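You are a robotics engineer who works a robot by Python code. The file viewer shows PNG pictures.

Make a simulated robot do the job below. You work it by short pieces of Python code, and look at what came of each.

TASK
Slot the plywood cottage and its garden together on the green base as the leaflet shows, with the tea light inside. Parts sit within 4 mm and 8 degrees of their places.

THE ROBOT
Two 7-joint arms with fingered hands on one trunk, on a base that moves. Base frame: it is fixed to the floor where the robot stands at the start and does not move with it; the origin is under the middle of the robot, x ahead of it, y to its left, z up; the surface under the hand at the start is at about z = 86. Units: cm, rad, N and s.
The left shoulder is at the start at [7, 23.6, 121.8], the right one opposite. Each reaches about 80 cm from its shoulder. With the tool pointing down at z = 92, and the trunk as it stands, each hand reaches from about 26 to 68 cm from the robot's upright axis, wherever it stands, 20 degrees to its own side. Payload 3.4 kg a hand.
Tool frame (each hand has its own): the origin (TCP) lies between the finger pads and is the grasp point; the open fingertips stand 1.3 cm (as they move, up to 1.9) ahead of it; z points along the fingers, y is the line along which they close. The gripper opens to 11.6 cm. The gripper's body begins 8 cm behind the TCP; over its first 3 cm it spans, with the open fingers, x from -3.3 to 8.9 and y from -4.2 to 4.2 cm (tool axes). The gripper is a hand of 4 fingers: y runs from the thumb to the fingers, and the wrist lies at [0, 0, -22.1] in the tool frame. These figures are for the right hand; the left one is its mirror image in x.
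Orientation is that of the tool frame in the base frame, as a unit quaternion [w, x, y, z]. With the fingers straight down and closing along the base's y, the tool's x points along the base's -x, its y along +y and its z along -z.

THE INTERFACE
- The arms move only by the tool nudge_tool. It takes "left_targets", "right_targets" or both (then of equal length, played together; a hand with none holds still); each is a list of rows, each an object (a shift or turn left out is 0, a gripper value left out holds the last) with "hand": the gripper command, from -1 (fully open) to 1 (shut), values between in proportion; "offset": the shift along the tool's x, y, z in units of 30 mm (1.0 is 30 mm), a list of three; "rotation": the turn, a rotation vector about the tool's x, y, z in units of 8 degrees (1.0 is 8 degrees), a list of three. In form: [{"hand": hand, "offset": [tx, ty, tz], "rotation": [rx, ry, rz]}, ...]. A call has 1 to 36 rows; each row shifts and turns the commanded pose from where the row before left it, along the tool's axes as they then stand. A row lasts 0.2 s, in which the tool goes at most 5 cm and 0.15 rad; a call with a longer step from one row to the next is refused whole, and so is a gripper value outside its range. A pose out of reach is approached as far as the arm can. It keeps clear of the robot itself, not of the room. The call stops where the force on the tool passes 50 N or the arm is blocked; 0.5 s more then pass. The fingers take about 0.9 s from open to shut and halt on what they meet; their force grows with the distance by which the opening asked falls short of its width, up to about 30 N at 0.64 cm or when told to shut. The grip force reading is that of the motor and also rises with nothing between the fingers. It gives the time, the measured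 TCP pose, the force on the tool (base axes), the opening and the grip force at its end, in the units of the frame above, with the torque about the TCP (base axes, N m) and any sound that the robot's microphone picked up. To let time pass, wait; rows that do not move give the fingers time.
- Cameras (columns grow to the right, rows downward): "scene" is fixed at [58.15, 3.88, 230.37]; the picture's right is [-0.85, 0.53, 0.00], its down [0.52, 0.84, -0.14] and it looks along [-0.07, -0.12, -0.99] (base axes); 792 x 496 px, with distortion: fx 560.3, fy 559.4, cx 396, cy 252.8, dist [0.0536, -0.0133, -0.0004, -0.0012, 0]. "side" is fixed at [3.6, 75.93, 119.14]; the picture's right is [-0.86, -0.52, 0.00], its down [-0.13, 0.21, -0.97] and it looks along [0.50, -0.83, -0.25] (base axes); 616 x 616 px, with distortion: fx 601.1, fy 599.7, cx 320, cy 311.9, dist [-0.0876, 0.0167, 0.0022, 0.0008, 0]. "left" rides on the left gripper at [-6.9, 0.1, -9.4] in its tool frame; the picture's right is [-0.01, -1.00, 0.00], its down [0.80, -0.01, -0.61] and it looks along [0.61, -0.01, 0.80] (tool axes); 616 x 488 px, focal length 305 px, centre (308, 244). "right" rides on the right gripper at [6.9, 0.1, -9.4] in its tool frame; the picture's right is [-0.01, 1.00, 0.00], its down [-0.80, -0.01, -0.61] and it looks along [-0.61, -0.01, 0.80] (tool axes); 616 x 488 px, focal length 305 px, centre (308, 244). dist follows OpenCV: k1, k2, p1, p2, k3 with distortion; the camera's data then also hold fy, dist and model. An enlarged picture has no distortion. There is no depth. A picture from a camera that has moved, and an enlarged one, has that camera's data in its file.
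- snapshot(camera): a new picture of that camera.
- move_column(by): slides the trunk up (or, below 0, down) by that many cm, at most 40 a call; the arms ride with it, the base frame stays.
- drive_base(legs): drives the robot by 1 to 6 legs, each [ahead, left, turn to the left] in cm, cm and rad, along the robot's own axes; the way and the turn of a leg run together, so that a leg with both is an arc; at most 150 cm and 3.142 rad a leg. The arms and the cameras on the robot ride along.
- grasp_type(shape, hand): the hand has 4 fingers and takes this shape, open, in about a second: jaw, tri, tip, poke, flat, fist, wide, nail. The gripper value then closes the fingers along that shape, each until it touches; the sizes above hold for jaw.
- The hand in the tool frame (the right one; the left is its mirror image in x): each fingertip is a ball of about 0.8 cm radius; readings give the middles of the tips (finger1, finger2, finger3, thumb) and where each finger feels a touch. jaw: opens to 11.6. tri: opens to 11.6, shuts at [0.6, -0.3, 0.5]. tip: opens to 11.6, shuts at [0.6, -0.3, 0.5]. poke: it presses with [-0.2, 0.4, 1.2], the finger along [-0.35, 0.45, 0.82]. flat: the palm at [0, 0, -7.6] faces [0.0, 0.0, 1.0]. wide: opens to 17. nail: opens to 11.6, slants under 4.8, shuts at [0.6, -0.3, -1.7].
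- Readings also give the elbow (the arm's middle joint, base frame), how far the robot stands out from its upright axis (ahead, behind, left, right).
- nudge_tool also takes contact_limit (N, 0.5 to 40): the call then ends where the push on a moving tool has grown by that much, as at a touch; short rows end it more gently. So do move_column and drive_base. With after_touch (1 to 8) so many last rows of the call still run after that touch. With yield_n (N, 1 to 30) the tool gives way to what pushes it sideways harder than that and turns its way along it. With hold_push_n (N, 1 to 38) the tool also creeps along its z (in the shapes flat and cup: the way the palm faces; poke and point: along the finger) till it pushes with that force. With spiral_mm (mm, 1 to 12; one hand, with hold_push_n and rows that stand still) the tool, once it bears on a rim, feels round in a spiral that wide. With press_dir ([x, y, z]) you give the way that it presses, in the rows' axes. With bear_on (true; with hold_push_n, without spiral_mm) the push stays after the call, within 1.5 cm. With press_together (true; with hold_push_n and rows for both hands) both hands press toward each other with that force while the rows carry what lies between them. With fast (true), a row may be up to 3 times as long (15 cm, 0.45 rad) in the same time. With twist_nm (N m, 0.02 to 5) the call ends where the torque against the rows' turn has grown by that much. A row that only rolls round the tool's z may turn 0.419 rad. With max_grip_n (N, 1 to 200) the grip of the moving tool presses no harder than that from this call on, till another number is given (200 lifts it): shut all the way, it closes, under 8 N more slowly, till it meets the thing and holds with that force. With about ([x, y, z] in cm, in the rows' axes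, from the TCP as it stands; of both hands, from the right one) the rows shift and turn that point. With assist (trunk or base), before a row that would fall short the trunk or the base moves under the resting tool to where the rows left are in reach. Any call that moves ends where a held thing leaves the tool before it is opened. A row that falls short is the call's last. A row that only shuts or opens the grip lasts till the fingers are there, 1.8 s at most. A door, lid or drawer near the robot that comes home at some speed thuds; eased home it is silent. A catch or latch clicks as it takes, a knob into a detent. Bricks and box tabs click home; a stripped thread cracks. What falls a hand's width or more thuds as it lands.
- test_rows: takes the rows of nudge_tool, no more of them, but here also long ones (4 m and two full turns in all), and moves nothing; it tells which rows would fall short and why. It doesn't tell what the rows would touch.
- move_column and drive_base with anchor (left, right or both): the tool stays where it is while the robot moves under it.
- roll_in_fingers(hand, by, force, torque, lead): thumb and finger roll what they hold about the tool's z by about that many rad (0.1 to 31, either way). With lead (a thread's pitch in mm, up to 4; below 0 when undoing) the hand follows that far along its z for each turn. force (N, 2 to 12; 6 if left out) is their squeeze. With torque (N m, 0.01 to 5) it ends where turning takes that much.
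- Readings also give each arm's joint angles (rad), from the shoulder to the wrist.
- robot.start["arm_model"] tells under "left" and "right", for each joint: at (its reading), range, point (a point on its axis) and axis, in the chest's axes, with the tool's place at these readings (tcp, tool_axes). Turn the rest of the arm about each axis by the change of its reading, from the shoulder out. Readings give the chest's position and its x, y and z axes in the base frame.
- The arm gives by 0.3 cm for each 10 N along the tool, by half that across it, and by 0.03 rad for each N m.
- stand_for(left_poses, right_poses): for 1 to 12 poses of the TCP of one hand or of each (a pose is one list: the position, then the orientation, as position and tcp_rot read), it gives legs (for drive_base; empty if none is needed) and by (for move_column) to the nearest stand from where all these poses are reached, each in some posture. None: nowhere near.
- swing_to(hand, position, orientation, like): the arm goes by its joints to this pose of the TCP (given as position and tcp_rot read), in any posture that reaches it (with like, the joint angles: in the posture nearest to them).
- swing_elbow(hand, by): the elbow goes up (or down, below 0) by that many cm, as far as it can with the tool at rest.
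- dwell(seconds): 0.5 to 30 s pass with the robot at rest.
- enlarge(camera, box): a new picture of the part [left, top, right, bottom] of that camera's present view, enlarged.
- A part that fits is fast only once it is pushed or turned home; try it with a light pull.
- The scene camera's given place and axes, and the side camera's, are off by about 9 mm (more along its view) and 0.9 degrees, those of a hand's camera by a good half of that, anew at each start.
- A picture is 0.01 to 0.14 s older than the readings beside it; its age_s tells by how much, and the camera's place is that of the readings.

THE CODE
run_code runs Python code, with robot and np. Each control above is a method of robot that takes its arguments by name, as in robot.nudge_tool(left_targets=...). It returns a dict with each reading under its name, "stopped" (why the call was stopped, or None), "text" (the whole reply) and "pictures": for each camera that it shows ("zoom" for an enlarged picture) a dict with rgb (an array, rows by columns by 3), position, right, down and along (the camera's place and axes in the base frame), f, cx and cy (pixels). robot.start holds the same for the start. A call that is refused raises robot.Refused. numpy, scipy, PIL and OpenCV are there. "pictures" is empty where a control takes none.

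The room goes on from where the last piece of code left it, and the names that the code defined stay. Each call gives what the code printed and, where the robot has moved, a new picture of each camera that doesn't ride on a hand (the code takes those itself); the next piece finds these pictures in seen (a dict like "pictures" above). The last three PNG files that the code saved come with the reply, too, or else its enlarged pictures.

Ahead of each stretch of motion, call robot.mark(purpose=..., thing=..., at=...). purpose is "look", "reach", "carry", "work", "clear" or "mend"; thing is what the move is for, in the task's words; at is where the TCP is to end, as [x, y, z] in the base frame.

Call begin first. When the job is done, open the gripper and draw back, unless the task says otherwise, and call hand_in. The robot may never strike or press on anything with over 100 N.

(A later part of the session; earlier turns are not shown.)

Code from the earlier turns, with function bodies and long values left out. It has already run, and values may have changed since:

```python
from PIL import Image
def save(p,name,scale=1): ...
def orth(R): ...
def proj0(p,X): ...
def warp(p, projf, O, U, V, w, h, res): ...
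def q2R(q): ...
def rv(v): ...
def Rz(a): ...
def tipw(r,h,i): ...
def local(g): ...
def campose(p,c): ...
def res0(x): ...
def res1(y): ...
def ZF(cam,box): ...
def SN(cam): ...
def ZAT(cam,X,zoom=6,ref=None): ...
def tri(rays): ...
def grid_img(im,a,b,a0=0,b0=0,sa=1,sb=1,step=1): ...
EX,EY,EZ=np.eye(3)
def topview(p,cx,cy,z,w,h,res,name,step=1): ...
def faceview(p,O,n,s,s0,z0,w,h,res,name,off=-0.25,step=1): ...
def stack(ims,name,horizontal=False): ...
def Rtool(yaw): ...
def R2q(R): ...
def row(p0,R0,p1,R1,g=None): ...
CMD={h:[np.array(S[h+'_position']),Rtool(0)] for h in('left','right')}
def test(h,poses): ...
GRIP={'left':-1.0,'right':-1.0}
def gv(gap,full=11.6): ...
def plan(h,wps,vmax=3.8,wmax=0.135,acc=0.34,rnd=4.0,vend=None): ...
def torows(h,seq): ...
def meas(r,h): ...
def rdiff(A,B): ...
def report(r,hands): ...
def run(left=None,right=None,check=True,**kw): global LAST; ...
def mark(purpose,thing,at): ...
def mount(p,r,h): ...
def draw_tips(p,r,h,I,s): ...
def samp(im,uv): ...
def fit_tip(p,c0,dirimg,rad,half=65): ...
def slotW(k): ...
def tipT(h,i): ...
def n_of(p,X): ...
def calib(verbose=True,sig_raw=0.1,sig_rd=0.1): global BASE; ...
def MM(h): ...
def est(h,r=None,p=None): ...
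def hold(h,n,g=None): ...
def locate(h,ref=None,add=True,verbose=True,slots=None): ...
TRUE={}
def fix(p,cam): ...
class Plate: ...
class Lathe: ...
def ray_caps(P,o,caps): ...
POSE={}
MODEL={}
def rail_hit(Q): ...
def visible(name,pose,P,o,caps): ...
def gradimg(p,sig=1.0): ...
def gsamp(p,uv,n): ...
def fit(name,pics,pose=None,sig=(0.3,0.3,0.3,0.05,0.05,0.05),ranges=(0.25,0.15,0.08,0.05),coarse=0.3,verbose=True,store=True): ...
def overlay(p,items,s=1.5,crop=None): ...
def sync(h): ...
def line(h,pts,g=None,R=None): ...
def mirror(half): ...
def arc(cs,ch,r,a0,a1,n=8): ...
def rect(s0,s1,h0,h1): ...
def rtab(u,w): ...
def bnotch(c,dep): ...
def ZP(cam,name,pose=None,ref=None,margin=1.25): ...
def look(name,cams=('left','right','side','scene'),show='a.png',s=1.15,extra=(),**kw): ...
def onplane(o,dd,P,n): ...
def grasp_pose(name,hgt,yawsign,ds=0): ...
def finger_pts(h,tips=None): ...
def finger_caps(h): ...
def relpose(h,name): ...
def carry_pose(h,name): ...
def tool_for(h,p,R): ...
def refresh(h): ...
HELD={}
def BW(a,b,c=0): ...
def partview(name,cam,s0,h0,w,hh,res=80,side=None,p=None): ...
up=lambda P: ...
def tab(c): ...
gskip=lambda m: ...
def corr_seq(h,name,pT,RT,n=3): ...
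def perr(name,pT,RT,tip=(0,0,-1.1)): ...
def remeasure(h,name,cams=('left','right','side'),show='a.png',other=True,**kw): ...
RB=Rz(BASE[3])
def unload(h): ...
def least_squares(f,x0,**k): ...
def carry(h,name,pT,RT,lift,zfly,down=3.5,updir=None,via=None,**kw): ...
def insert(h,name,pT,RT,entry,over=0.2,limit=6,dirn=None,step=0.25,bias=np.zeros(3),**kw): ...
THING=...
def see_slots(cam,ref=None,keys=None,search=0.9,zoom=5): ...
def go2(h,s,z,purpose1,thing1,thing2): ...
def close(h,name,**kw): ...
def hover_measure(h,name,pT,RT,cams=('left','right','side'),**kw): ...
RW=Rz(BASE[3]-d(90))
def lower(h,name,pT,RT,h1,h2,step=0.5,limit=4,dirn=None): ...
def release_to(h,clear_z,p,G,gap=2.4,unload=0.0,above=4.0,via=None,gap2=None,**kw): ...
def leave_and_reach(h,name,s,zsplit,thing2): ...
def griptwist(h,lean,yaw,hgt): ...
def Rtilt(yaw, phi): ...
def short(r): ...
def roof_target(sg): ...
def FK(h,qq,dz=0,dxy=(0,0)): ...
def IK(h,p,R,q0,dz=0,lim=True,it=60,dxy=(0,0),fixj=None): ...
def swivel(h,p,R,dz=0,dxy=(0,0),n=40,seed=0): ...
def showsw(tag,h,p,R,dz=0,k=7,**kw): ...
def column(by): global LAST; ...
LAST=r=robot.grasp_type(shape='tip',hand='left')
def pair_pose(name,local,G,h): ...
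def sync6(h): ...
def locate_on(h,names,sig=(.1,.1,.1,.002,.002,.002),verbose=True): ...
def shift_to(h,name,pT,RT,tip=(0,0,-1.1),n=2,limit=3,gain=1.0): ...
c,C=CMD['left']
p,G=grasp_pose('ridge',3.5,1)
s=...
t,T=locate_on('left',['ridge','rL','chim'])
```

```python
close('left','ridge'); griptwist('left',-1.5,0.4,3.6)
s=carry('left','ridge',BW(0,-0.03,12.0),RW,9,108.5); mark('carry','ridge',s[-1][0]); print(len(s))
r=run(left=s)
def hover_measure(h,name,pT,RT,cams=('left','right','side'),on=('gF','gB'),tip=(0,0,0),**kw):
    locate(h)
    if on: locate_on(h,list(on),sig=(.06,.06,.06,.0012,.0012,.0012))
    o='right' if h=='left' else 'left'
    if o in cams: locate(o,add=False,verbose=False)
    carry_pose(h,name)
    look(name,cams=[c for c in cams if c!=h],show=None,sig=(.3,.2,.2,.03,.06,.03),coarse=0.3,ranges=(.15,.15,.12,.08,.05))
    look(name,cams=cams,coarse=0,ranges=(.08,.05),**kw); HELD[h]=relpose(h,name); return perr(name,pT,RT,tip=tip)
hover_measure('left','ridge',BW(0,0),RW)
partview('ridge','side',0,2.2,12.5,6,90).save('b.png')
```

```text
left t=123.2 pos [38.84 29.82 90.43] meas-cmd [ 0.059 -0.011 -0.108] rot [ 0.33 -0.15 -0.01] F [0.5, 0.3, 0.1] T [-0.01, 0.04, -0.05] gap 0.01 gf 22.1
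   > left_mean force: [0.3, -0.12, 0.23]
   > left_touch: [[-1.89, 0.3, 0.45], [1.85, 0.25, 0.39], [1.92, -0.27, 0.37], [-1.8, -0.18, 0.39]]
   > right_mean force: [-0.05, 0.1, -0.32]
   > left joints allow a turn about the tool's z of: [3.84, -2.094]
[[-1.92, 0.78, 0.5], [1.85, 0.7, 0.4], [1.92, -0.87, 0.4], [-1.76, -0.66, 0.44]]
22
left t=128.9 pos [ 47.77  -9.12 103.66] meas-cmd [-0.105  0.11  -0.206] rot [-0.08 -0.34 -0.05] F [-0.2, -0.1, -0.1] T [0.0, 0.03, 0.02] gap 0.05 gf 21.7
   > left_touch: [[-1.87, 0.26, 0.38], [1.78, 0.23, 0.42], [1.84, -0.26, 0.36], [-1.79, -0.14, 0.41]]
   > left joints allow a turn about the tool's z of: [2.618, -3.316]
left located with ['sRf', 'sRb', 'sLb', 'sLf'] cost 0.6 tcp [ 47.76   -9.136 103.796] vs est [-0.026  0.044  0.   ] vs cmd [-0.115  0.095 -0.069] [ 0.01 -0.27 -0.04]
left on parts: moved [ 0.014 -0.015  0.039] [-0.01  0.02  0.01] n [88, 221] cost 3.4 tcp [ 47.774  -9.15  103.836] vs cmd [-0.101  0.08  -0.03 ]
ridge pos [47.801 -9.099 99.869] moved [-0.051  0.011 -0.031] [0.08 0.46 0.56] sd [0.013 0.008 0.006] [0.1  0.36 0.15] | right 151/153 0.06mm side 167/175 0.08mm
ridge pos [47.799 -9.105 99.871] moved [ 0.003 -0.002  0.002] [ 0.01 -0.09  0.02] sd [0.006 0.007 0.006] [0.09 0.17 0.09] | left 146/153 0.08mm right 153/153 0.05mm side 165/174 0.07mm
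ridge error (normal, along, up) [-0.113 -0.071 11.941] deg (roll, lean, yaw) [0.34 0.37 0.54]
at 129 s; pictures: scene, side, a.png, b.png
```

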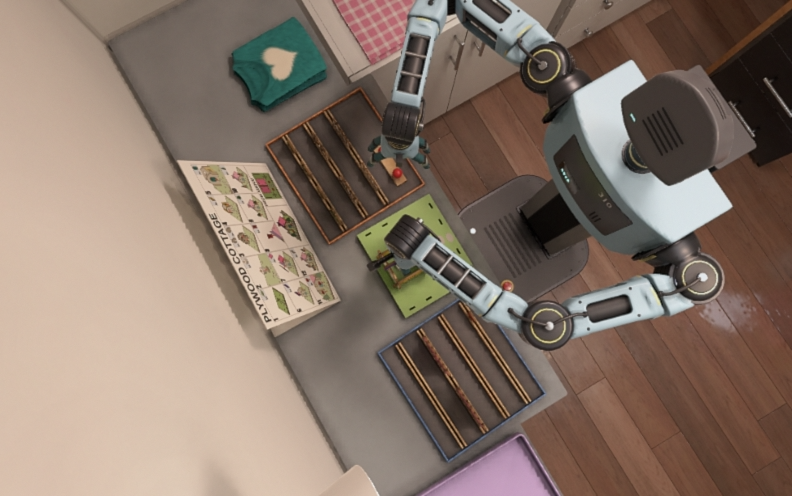

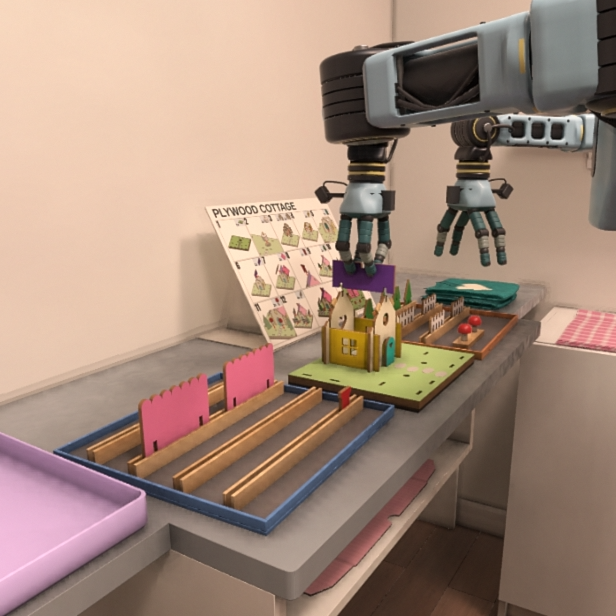

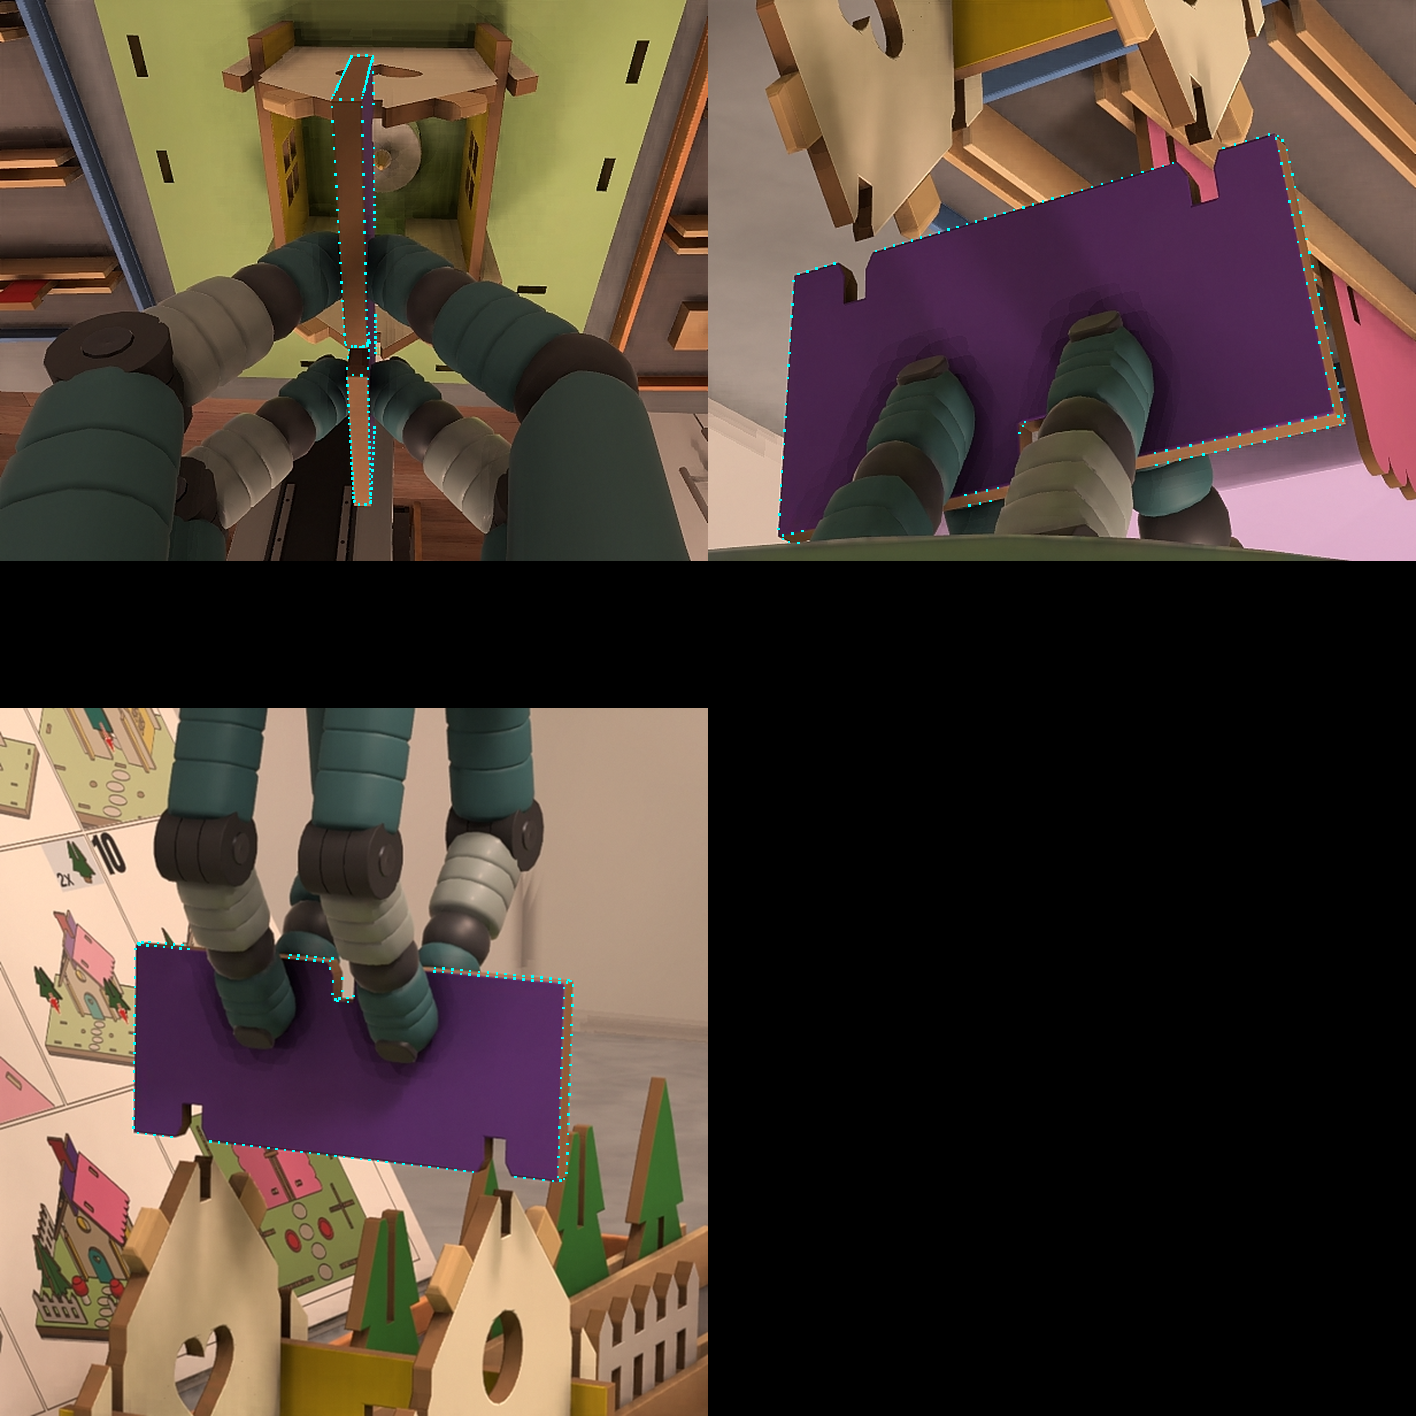

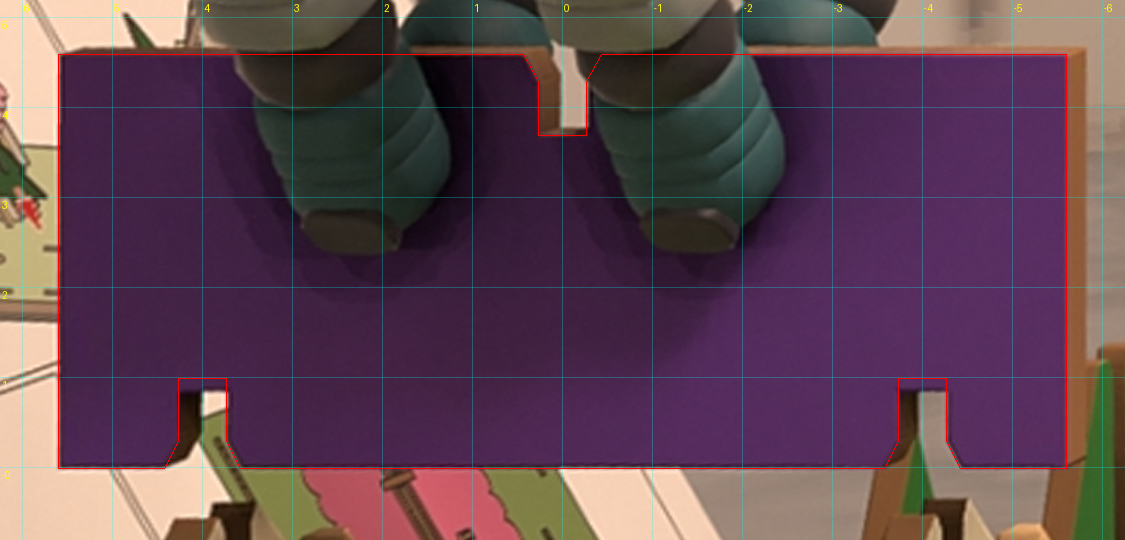

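```python
MODEL['ridge']=Plate(mirror(bnotch(4,0.85)+[(5.6,0),(5.6,4.6),(.43,4.6),(.27,4.3),(.27,3.7)]))
def check(h,name,pT,RT,cams=('left','right','side'),on=('gF','gB'),tip=(0,0,0),s=0.8,show='a.png',sig=(.12,.12,.12,.015,.03,.015),**kw):
    locate(h,verbose=False)
    if on: locate_on(h,list(on),sig=(.06,.06,.06,.0012,.0012,.0012))
    o='right' if h=='left' else 'left'
    if o in cams: locate(o,add=False,verbose=False)
    carry_pose(h,name); look(name,cams=cams,coarse=0,sig=sig,ranges=(.12,.08,.05),s=s,show=show,**kw); HELD[h]=relpose(h,name); return perr(name,pT,RT,tip=tip)
RG=BW(0.0,-0.035,9.49)
r=lower('left','ridge',RG,RW,1.95,1.3,step=0.35)
check('left','ridge',RG,RW,tip=(0,0,0.85))
```

```text
left t=130.3 pos [ 47.98  -9.19 102.58] meas-cmd [ 0.01   0.163 -0.135] rot [ 0.07 -0.33  0.04] F [-0.3, -0.1, 0.6] T [0.0, -0.01, 0.02] gap 0.02 gf 22.4
   > left_touch: [[-1.94, 0.34, 0.42], [1.81, 0.18, 0.44], [1.91, -0.28, 0.36], [-1.83, -0.22, 0.37]]
   > left joints allow a turn about the tool's z of: [2.443, -3.316]
left on parts: moved [ 0.008 -0.004  0.034] [-0.02  0.02  0.01] n [40, 228] cost 3.4 tcp [ 47.874  -9.235 102.688] vs cmd [-0.096  0.118 -0.027]
ridge pos [47.873 -9.212 98.723] moved [ 0.004 -0.001 -0.   ] [-0.02  0.05  0.01] sd [0.006 0.007 0.006] [0.09 0.17 0.09] | left 158/162 0.10mm right 162/163 0.05mm side 178/185 0.10mm
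ridge error (normal, along, up) [-0.04   0.003  1.303] deg (roll, lean, yaw) [-0.03  0.14  0.1 ]
at 130 s; pictures: scene, side, a.png
```

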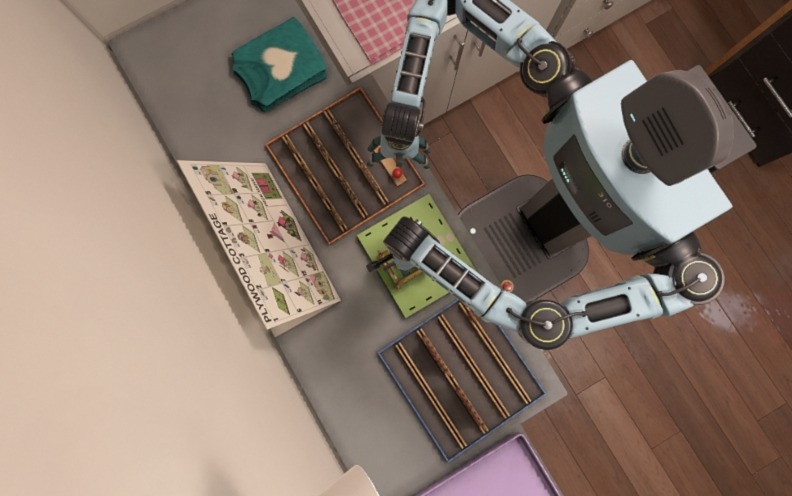

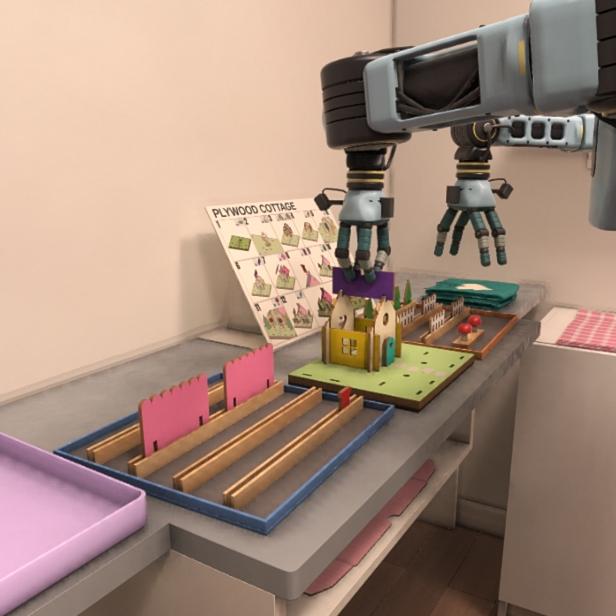

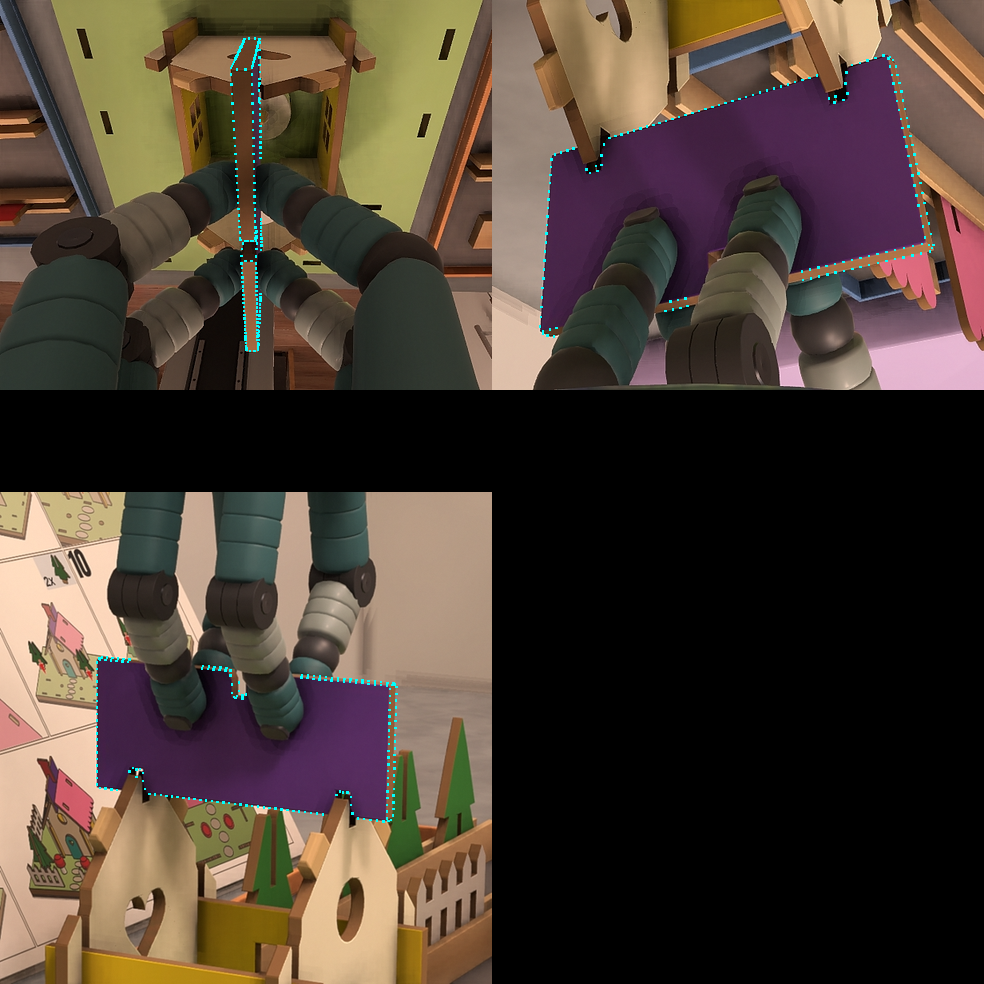

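```python
c=CMD['left'][0].copy(); mark('work','ridge',c-EZ*1.3)
r=run(left=line('left',[c-EZ*z+np.array([-0.01,-0.02,0]) for z in(0.2,.4,.6,.8,1.0,1.2,1.35,1.5)]),contact_limit=7)
check('left','ridge',RG,RW,tip=(0,0,0.85))
```

```text
left t=132.1 pos [ 47.93  -9.39 101.4 ] meas-cmd [-0.03  -0.017  0.185] rot [-0.05 -0.33  0.04] F [-0.1, 0.1, 3.2] T [0.0, -0.01, -0.01] gap 0.02 gf 21.3
   > left_touch: [[-1.89, 0.25, 0.39], [1.79, 0.23, 0.36], [1.87, -0.34, 0.43], [-1.81, -0.19, 0.42]]
   > left joints allow a turn about the tool's z of: [2.443, -3.491]
left on parts: moved [ 0.018 -0.012  0.007] [-0.01  0.02  0.02] n [19, 237] cost 4.7 tcp [ 47.865  -9.293 101.395] vs cmd [-0.095  0.08   0.179]
ridge pos [47.859 -9.275 97.476] moved [ 0.002 -0.007  0.047] [ 0.03  0.01 -0.08] sd [0.006 0.007 0.007] [0.1  0.17 0.09] | left 148/153 0.10mm right 145/146 0.05mm side 157/165 0.07mm
ridge error (normal, along, up) [ 0.023 -0.011  0.056] deg (roll, lean, yaw) [0.01 0.09 0.01]
at 132 s; pictures: scene, side, a.png
```

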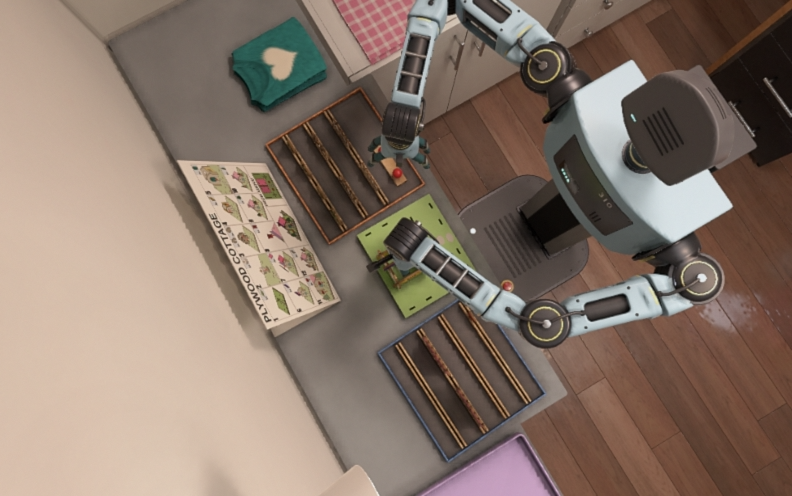

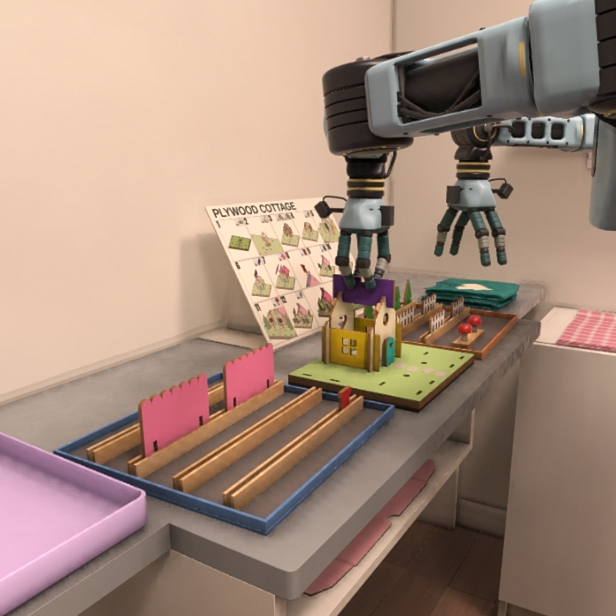

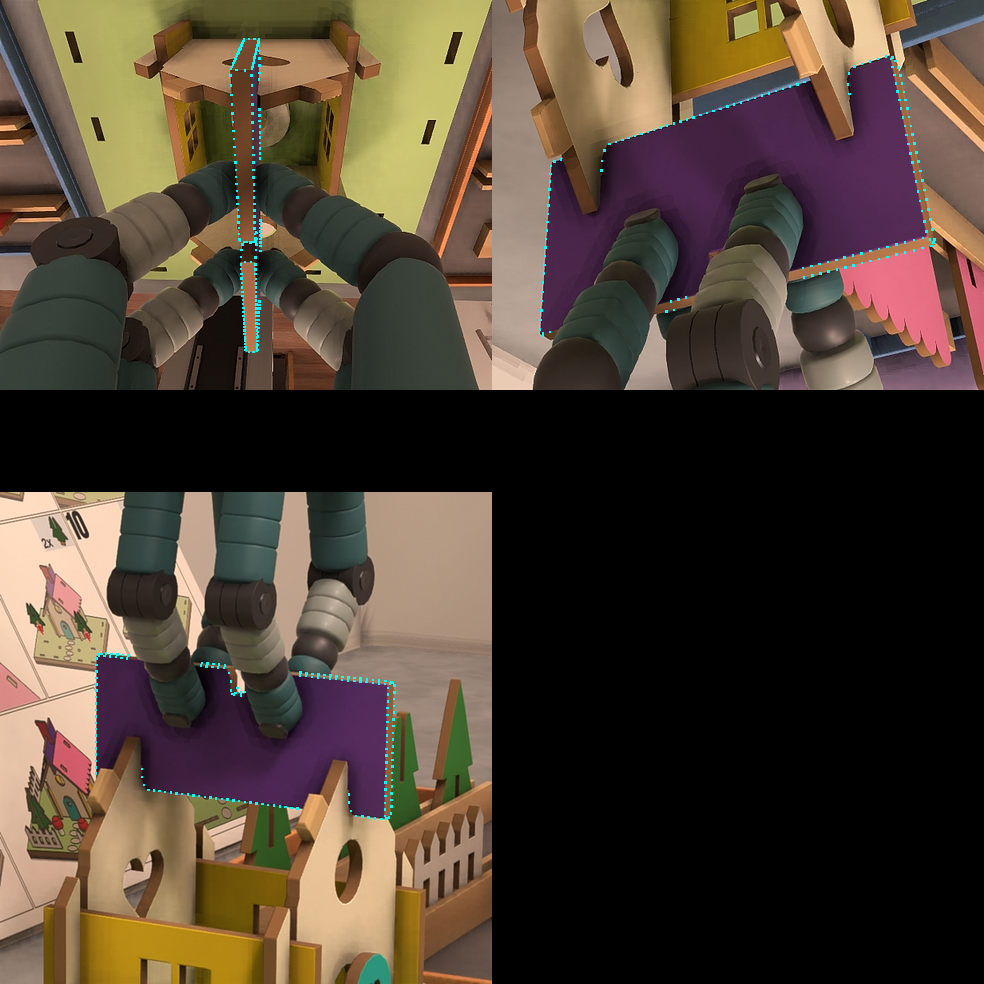

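```python
t,T=TRUE['left']
z=ZAT('side',t+EZ*14,2.3)
im,a,b=warp(z,proj0,t+T@np.array([0,0,-14.]),T[:,0],T[:,2],24,34,32); grid_img(im,a,b,0,-14,1,1,2).save('a.png')
z=ZAT('scene',t+EZ*14,3); save(z,'b.png',1.5)
save(ZAT('right',t+EZ*6,1.5),'c.png',1.5)
```

```text
at 132 s; pictures: a.png, b.png, c.png
```

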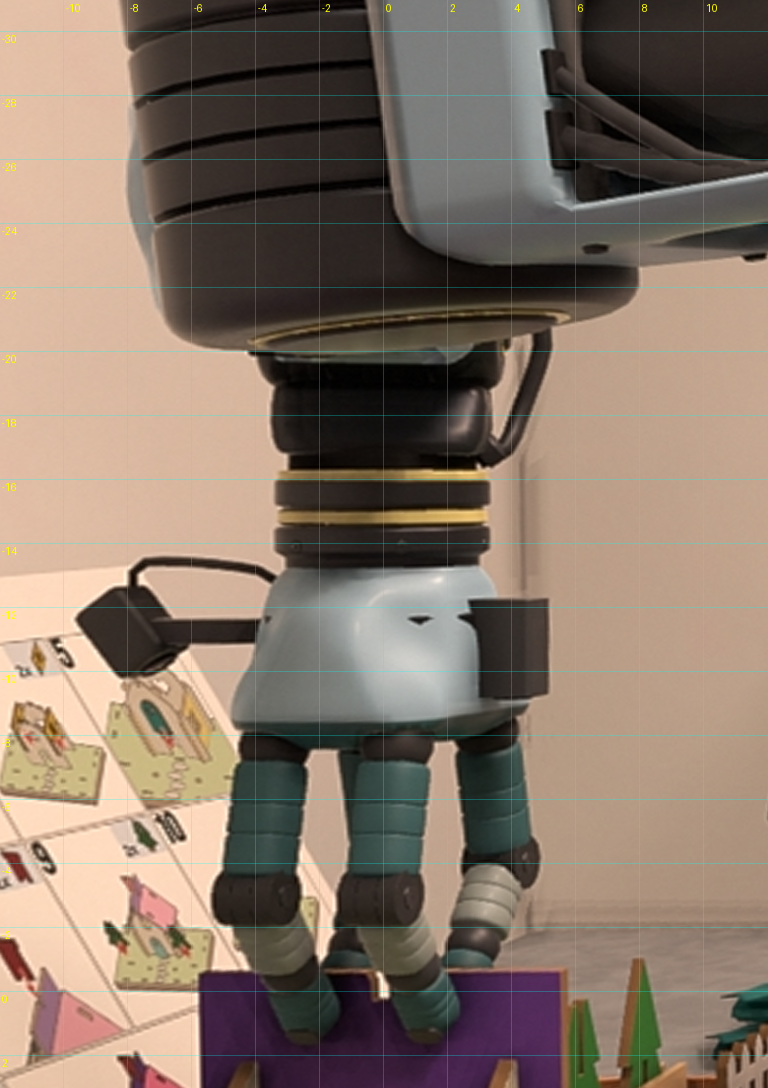

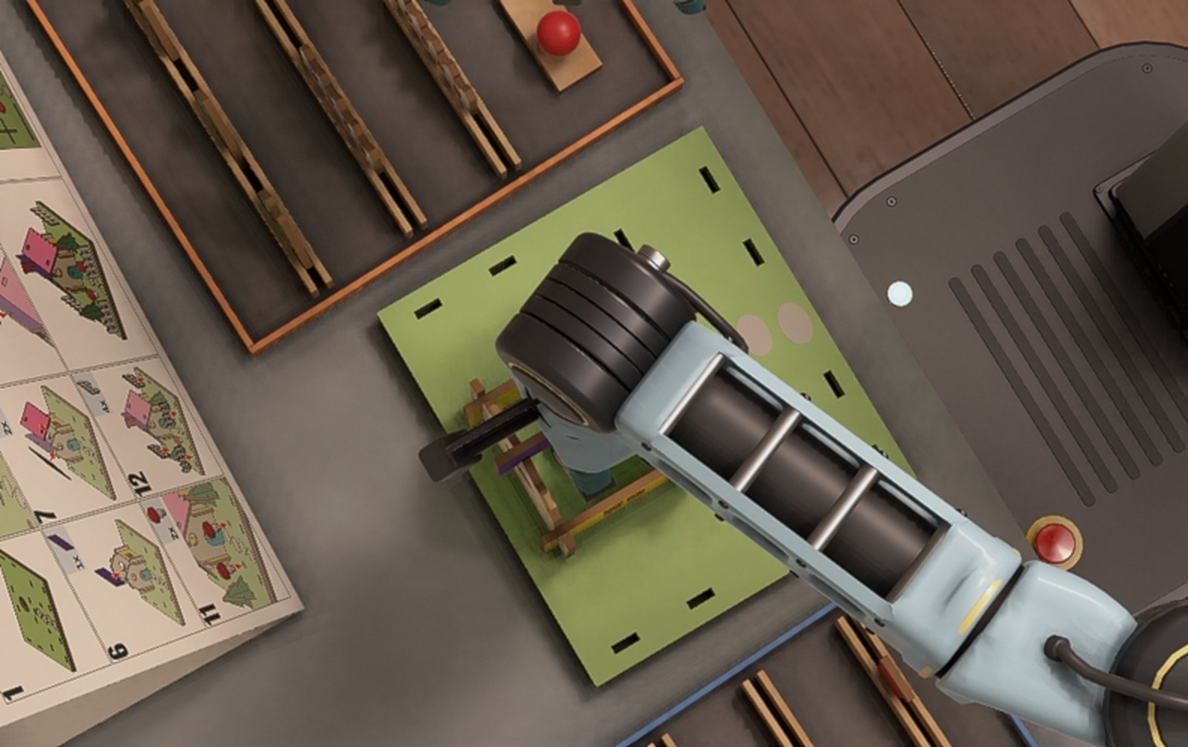

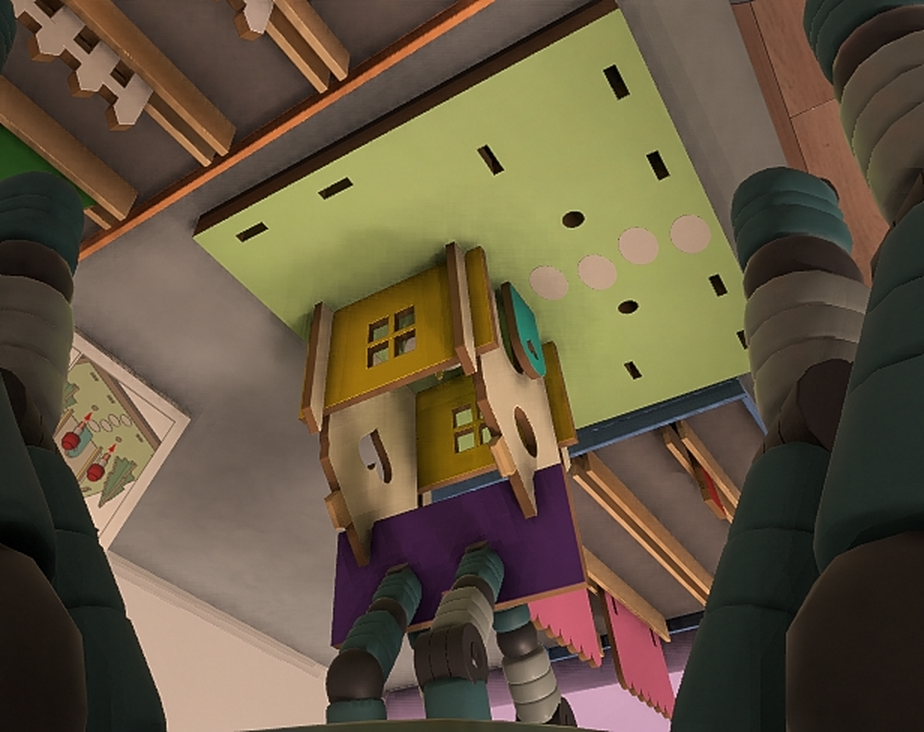

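```python
import inspect
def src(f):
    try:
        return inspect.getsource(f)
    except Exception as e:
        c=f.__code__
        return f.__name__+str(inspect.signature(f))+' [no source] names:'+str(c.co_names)
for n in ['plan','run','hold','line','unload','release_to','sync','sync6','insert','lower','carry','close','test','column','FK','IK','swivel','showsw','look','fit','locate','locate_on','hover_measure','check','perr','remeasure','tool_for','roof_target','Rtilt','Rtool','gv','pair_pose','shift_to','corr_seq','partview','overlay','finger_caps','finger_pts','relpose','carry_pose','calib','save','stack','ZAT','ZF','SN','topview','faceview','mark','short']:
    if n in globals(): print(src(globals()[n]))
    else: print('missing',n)
```

```text
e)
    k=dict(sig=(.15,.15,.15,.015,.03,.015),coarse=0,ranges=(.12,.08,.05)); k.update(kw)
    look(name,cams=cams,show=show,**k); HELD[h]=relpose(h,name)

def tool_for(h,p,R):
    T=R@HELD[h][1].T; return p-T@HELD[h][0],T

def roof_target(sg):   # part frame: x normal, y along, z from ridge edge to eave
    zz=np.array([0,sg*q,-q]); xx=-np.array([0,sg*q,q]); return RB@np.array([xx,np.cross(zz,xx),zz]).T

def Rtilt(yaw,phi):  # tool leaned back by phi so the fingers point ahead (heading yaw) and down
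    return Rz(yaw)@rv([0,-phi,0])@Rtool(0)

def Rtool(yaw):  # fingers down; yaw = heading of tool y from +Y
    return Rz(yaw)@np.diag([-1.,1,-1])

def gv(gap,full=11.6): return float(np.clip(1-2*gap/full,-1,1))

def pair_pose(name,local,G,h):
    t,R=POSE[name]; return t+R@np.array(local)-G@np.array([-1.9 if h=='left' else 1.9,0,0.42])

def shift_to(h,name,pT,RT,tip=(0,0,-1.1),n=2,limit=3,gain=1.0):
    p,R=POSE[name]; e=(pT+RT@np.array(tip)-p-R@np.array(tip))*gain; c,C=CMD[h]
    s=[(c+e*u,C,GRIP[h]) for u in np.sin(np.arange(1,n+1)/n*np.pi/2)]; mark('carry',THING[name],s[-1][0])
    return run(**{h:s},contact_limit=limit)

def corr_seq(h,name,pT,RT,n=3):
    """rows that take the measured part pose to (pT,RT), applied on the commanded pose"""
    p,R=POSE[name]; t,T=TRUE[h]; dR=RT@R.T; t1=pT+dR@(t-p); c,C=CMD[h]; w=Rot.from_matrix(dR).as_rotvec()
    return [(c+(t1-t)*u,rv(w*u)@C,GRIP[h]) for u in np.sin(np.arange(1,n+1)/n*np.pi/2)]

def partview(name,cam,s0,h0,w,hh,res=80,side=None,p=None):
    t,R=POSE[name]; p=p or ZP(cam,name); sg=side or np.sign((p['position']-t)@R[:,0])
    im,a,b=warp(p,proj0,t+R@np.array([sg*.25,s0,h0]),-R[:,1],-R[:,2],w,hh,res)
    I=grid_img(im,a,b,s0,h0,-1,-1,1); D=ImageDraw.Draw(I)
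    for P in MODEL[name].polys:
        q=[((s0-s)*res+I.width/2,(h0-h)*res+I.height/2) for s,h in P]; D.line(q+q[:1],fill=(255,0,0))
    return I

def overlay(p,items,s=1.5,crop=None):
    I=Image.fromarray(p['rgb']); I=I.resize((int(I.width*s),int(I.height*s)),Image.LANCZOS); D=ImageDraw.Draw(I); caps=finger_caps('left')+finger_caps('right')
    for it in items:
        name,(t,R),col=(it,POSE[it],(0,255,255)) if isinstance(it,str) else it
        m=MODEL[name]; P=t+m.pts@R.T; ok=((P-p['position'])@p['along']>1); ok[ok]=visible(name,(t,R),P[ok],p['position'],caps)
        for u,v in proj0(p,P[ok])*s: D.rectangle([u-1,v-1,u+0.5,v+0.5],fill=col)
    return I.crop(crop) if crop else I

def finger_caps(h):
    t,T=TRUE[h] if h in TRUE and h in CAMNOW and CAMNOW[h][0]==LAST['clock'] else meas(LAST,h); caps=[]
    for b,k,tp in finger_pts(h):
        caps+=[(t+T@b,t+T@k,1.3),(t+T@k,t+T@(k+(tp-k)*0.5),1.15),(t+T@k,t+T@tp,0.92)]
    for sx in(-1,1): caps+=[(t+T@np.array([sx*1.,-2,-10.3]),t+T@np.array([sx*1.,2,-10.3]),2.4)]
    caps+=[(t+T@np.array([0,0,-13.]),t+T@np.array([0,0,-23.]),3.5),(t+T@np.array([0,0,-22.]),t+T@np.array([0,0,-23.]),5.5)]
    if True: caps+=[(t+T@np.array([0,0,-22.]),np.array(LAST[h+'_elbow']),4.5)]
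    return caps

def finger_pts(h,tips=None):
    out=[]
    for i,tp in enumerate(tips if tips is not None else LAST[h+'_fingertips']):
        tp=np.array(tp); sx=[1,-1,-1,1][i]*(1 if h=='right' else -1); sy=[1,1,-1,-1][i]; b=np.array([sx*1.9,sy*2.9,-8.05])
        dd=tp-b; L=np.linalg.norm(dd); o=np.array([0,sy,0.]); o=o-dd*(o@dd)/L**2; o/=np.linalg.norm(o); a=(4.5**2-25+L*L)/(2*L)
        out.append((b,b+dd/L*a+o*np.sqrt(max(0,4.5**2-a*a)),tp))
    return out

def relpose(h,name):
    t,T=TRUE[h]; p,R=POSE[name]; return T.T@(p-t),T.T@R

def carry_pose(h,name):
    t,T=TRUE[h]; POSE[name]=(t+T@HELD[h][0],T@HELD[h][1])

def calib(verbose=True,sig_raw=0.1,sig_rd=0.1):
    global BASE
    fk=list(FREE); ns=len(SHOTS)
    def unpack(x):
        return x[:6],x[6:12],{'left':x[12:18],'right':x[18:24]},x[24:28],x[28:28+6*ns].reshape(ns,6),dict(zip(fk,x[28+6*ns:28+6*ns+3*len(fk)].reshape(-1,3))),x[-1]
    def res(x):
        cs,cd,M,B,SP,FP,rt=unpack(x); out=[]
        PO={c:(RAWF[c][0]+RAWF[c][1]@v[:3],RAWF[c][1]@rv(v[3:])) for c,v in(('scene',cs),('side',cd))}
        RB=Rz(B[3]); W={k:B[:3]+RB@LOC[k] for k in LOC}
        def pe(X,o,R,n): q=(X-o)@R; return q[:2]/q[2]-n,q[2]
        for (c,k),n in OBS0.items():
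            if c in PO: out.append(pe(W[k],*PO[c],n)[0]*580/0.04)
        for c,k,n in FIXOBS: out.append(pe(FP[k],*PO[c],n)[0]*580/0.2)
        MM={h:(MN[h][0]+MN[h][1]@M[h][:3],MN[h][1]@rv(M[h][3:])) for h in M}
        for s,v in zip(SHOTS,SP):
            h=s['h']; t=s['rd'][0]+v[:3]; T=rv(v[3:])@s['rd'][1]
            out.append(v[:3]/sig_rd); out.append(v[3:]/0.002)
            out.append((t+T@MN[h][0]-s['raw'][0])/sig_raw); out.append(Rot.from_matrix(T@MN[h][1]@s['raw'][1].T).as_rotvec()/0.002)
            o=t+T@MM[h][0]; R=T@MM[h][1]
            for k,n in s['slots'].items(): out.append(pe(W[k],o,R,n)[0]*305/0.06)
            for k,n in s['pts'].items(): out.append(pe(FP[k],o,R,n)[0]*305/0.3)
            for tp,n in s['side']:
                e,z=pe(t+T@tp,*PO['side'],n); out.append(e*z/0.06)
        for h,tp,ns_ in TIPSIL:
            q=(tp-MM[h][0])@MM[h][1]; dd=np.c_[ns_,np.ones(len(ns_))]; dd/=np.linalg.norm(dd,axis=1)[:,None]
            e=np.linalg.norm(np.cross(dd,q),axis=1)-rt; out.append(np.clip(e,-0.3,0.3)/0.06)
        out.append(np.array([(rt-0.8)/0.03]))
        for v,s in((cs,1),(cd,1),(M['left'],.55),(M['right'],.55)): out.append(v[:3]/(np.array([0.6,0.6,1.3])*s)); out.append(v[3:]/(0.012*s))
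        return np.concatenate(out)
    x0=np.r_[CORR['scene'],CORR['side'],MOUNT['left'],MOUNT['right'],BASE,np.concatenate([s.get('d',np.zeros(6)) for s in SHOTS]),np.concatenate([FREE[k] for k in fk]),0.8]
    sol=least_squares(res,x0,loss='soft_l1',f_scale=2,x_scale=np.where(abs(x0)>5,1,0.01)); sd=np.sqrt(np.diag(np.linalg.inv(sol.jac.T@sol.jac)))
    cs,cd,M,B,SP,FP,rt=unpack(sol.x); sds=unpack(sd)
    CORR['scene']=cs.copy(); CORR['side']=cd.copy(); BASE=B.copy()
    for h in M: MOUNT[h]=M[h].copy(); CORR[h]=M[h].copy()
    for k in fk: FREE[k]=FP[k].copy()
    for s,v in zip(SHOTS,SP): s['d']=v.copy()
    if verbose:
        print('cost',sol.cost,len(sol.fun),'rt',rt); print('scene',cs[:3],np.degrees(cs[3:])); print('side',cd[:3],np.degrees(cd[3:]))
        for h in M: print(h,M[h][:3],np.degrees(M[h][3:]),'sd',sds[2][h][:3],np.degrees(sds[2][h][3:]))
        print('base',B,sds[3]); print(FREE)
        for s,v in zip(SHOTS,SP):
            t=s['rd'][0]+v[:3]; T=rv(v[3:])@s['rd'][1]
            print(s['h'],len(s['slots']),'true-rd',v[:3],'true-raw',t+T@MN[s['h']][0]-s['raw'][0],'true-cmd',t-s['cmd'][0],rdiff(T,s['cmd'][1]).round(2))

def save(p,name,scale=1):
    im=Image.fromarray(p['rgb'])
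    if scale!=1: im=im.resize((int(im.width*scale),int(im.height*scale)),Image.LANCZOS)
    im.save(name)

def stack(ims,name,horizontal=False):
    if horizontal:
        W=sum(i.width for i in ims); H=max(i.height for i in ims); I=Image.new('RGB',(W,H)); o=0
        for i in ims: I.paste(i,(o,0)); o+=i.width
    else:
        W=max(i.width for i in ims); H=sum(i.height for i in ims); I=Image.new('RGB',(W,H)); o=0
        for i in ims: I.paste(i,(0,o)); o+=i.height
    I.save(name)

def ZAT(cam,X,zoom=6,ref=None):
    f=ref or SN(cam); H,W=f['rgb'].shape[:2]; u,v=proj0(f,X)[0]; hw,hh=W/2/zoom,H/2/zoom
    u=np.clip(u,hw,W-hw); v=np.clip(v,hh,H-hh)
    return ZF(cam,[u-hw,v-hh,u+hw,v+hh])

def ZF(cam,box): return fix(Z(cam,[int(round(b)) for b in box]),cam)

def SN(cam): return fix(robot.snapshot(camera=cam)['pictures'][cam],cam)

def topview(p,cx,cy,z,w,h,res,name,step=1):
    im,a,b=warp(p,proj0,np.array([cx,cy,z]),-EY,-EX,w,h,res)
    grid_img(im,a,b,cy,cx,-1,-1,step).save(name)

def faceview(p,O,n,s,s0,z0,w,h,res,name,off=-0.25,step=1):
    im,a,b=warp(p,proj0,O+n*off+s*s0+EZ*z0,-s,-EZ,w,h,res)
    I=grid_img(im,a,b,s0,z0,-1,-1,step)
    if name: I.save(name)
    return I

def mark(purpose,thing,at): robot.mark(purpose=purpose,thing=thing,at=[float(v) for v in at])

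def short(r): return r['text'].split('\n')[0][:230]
at 132 s; pictures: none, as the robot has not moved
```

```python
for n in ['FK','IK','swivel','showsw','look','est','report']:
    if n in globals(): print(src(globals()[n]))
save(SN('scene'),'a.png',1.5); save(SN('side'),'b.png',1.5)
stack([Image.fromarray(SN('left')['rgb']),Image.fromarray(SN('right')['rgb'])],'c.png',True)
print(LAST['text'])
print(robot.start['arm_model'])
```

```text
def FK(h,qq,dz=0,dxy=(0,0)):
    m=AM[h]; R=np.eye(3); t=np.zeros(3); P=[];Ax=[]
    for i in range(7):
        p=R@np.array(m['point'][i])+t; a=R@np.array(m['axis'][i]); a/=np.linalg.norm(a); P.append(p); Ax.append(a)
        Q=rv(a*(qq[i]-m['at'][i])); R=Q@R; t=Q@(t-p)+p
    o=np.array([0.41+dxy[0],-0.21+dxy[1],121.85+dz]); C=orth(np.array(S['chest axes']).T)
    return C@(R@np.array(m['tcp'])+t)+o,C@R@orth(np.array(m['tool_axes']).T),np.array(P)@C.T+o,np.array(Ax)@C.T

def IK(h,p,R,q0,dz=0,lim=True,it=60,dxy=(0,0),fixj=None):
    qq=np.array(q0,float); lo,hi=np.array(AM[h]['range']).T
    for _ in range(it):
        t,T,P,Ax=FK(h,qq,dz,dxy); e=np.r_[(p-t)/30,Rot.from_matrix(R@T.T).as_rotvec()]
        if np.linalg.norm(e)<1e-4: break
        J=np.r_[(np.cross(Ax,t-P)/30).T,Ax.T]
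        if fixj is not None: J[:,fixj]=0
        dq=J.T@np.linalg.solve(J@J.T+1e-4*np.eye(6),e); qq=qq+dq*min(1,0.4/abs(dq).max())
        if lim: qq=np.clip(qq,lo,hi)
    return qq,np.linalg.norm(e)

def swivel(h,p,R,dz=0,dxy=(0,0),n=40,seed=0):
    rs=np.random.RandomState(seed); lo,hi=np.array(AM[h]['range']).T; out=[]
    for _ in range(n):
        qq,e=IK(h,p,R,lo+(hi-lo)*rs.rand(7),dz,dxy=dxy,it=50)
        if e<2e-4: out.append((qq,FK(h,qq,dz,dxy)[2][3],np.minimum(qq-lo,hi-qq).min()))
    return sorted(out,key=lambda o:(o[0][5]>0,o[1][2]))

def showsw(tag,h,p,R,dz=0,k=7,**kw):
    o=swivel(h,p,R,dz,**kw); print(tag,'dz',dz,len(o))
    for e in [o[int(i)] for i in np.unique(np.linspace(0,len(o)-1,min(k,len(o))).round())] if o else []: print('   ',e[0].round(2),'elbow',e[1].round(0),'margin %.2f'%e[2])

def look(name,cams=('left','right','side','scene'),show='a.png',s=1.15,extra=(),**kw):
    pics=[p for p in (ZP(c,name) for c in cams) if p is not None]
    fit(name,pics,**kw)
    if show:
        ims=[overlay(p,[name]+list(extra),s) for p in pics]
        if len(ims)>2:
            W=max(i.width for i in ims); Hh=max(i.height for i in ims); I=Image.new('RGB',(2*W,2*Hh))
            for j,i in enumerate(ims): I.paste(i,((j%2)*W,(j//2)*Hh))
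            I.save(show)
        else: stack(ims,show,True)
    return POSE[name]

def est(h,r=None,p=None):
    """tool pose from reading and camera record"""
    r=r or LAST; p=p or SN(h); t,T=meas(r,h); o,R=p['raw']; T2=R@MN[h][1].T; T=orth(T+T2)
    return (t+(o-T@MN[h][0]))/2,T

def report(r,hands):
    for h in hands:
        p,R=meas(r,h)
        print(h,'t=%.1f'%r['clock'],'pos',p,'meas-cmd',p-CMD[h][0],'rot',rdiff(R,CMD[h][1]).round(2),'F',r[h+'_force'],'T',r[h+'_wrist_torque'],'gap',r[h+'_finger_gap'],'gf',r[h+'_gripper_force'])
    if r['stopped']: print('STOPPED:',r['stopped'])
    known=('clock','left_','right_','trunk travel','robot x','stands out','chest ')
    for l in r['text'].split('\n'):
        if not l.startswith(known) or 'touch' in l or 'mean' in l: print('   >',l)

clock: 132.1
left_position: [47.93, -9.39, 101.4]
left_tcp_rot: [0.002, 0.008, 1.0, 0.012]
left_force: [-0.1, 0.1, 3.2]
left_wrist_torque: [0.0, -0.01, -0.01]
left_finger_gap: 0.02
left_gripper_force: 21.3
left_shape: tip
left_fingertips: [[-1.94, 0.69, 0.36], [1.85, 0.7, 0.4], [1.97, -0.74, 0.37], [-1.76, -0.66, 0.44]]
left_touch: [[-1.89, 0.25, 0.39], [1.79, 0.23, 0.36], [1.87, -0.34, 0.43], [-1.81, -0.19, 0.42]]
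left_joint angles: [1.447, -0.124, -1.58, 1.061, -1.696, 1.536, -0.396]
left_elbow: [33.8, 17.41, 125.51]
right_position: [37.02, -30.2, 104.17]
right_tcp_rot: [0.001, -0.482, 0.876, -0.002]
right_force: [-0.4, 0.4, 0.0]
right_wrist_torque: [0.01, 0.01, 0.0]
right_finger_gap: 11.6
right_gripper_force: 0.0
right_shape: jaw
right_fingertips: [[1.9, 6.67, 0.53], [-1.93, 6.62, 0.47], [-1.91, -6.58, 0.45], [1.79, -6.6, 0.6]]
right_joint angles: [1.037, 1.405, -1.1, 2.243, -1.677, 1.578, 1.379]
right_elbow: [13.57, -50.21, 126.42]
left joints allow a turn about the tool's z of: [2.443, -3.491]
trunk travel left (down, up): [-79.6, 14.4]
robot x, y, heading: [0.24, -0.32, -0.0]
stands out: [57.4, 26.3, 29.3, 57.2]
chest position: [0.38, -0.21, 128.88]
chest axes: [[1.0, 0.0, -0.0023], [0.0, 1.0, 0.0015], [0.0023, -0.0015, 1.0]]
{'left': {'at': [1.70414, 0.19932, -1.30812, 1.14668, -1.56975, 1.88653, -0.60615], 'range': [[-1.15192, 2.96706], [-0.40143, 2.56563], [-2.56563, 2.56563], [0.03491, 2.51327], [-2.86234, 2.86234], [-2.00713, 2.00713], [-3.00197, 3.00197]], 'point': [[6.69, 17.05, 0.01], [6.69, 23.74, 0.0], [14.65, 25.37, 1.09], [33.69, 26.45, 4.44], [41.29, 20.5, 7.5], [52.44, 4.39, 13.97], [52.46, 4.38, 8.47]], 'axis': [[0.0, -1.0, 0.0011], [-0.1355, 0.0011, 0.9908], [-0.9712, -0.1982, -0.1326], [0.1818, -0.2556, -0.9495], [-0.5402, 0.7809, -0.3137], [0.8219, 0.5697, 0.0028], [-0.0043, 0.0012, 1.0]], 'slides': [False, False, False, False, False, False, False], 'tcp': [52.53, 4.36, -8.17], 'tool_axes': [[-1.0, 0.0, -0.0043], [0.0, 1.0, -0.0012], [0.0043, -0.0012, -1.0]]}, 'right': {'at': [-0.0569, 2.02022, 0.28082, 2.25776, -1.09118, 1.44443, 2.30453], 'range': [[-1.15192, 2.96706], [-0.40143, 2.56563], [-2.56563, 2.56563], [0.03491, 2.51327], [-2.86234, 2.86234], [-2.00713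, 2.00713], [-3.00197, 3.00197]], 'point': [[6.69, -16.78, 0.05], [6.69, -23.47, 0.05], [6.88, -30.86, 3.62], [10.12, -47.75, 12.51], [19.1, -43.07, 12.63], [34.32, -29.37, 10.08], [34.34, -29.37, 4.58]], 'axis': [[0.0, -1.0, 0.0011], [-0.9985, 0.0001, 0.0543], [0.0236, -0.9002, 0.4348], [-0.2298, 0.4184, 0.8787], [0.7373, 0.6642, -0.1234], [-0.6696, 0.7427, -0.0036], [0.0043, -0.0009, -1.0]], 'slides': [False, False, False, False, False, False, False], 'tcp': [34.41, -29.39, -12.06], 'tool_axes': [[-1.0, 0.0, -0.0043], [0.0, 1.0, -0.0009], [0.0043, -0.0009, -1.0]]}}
at 132 s; pictures: a.png, b.png, c.png
```

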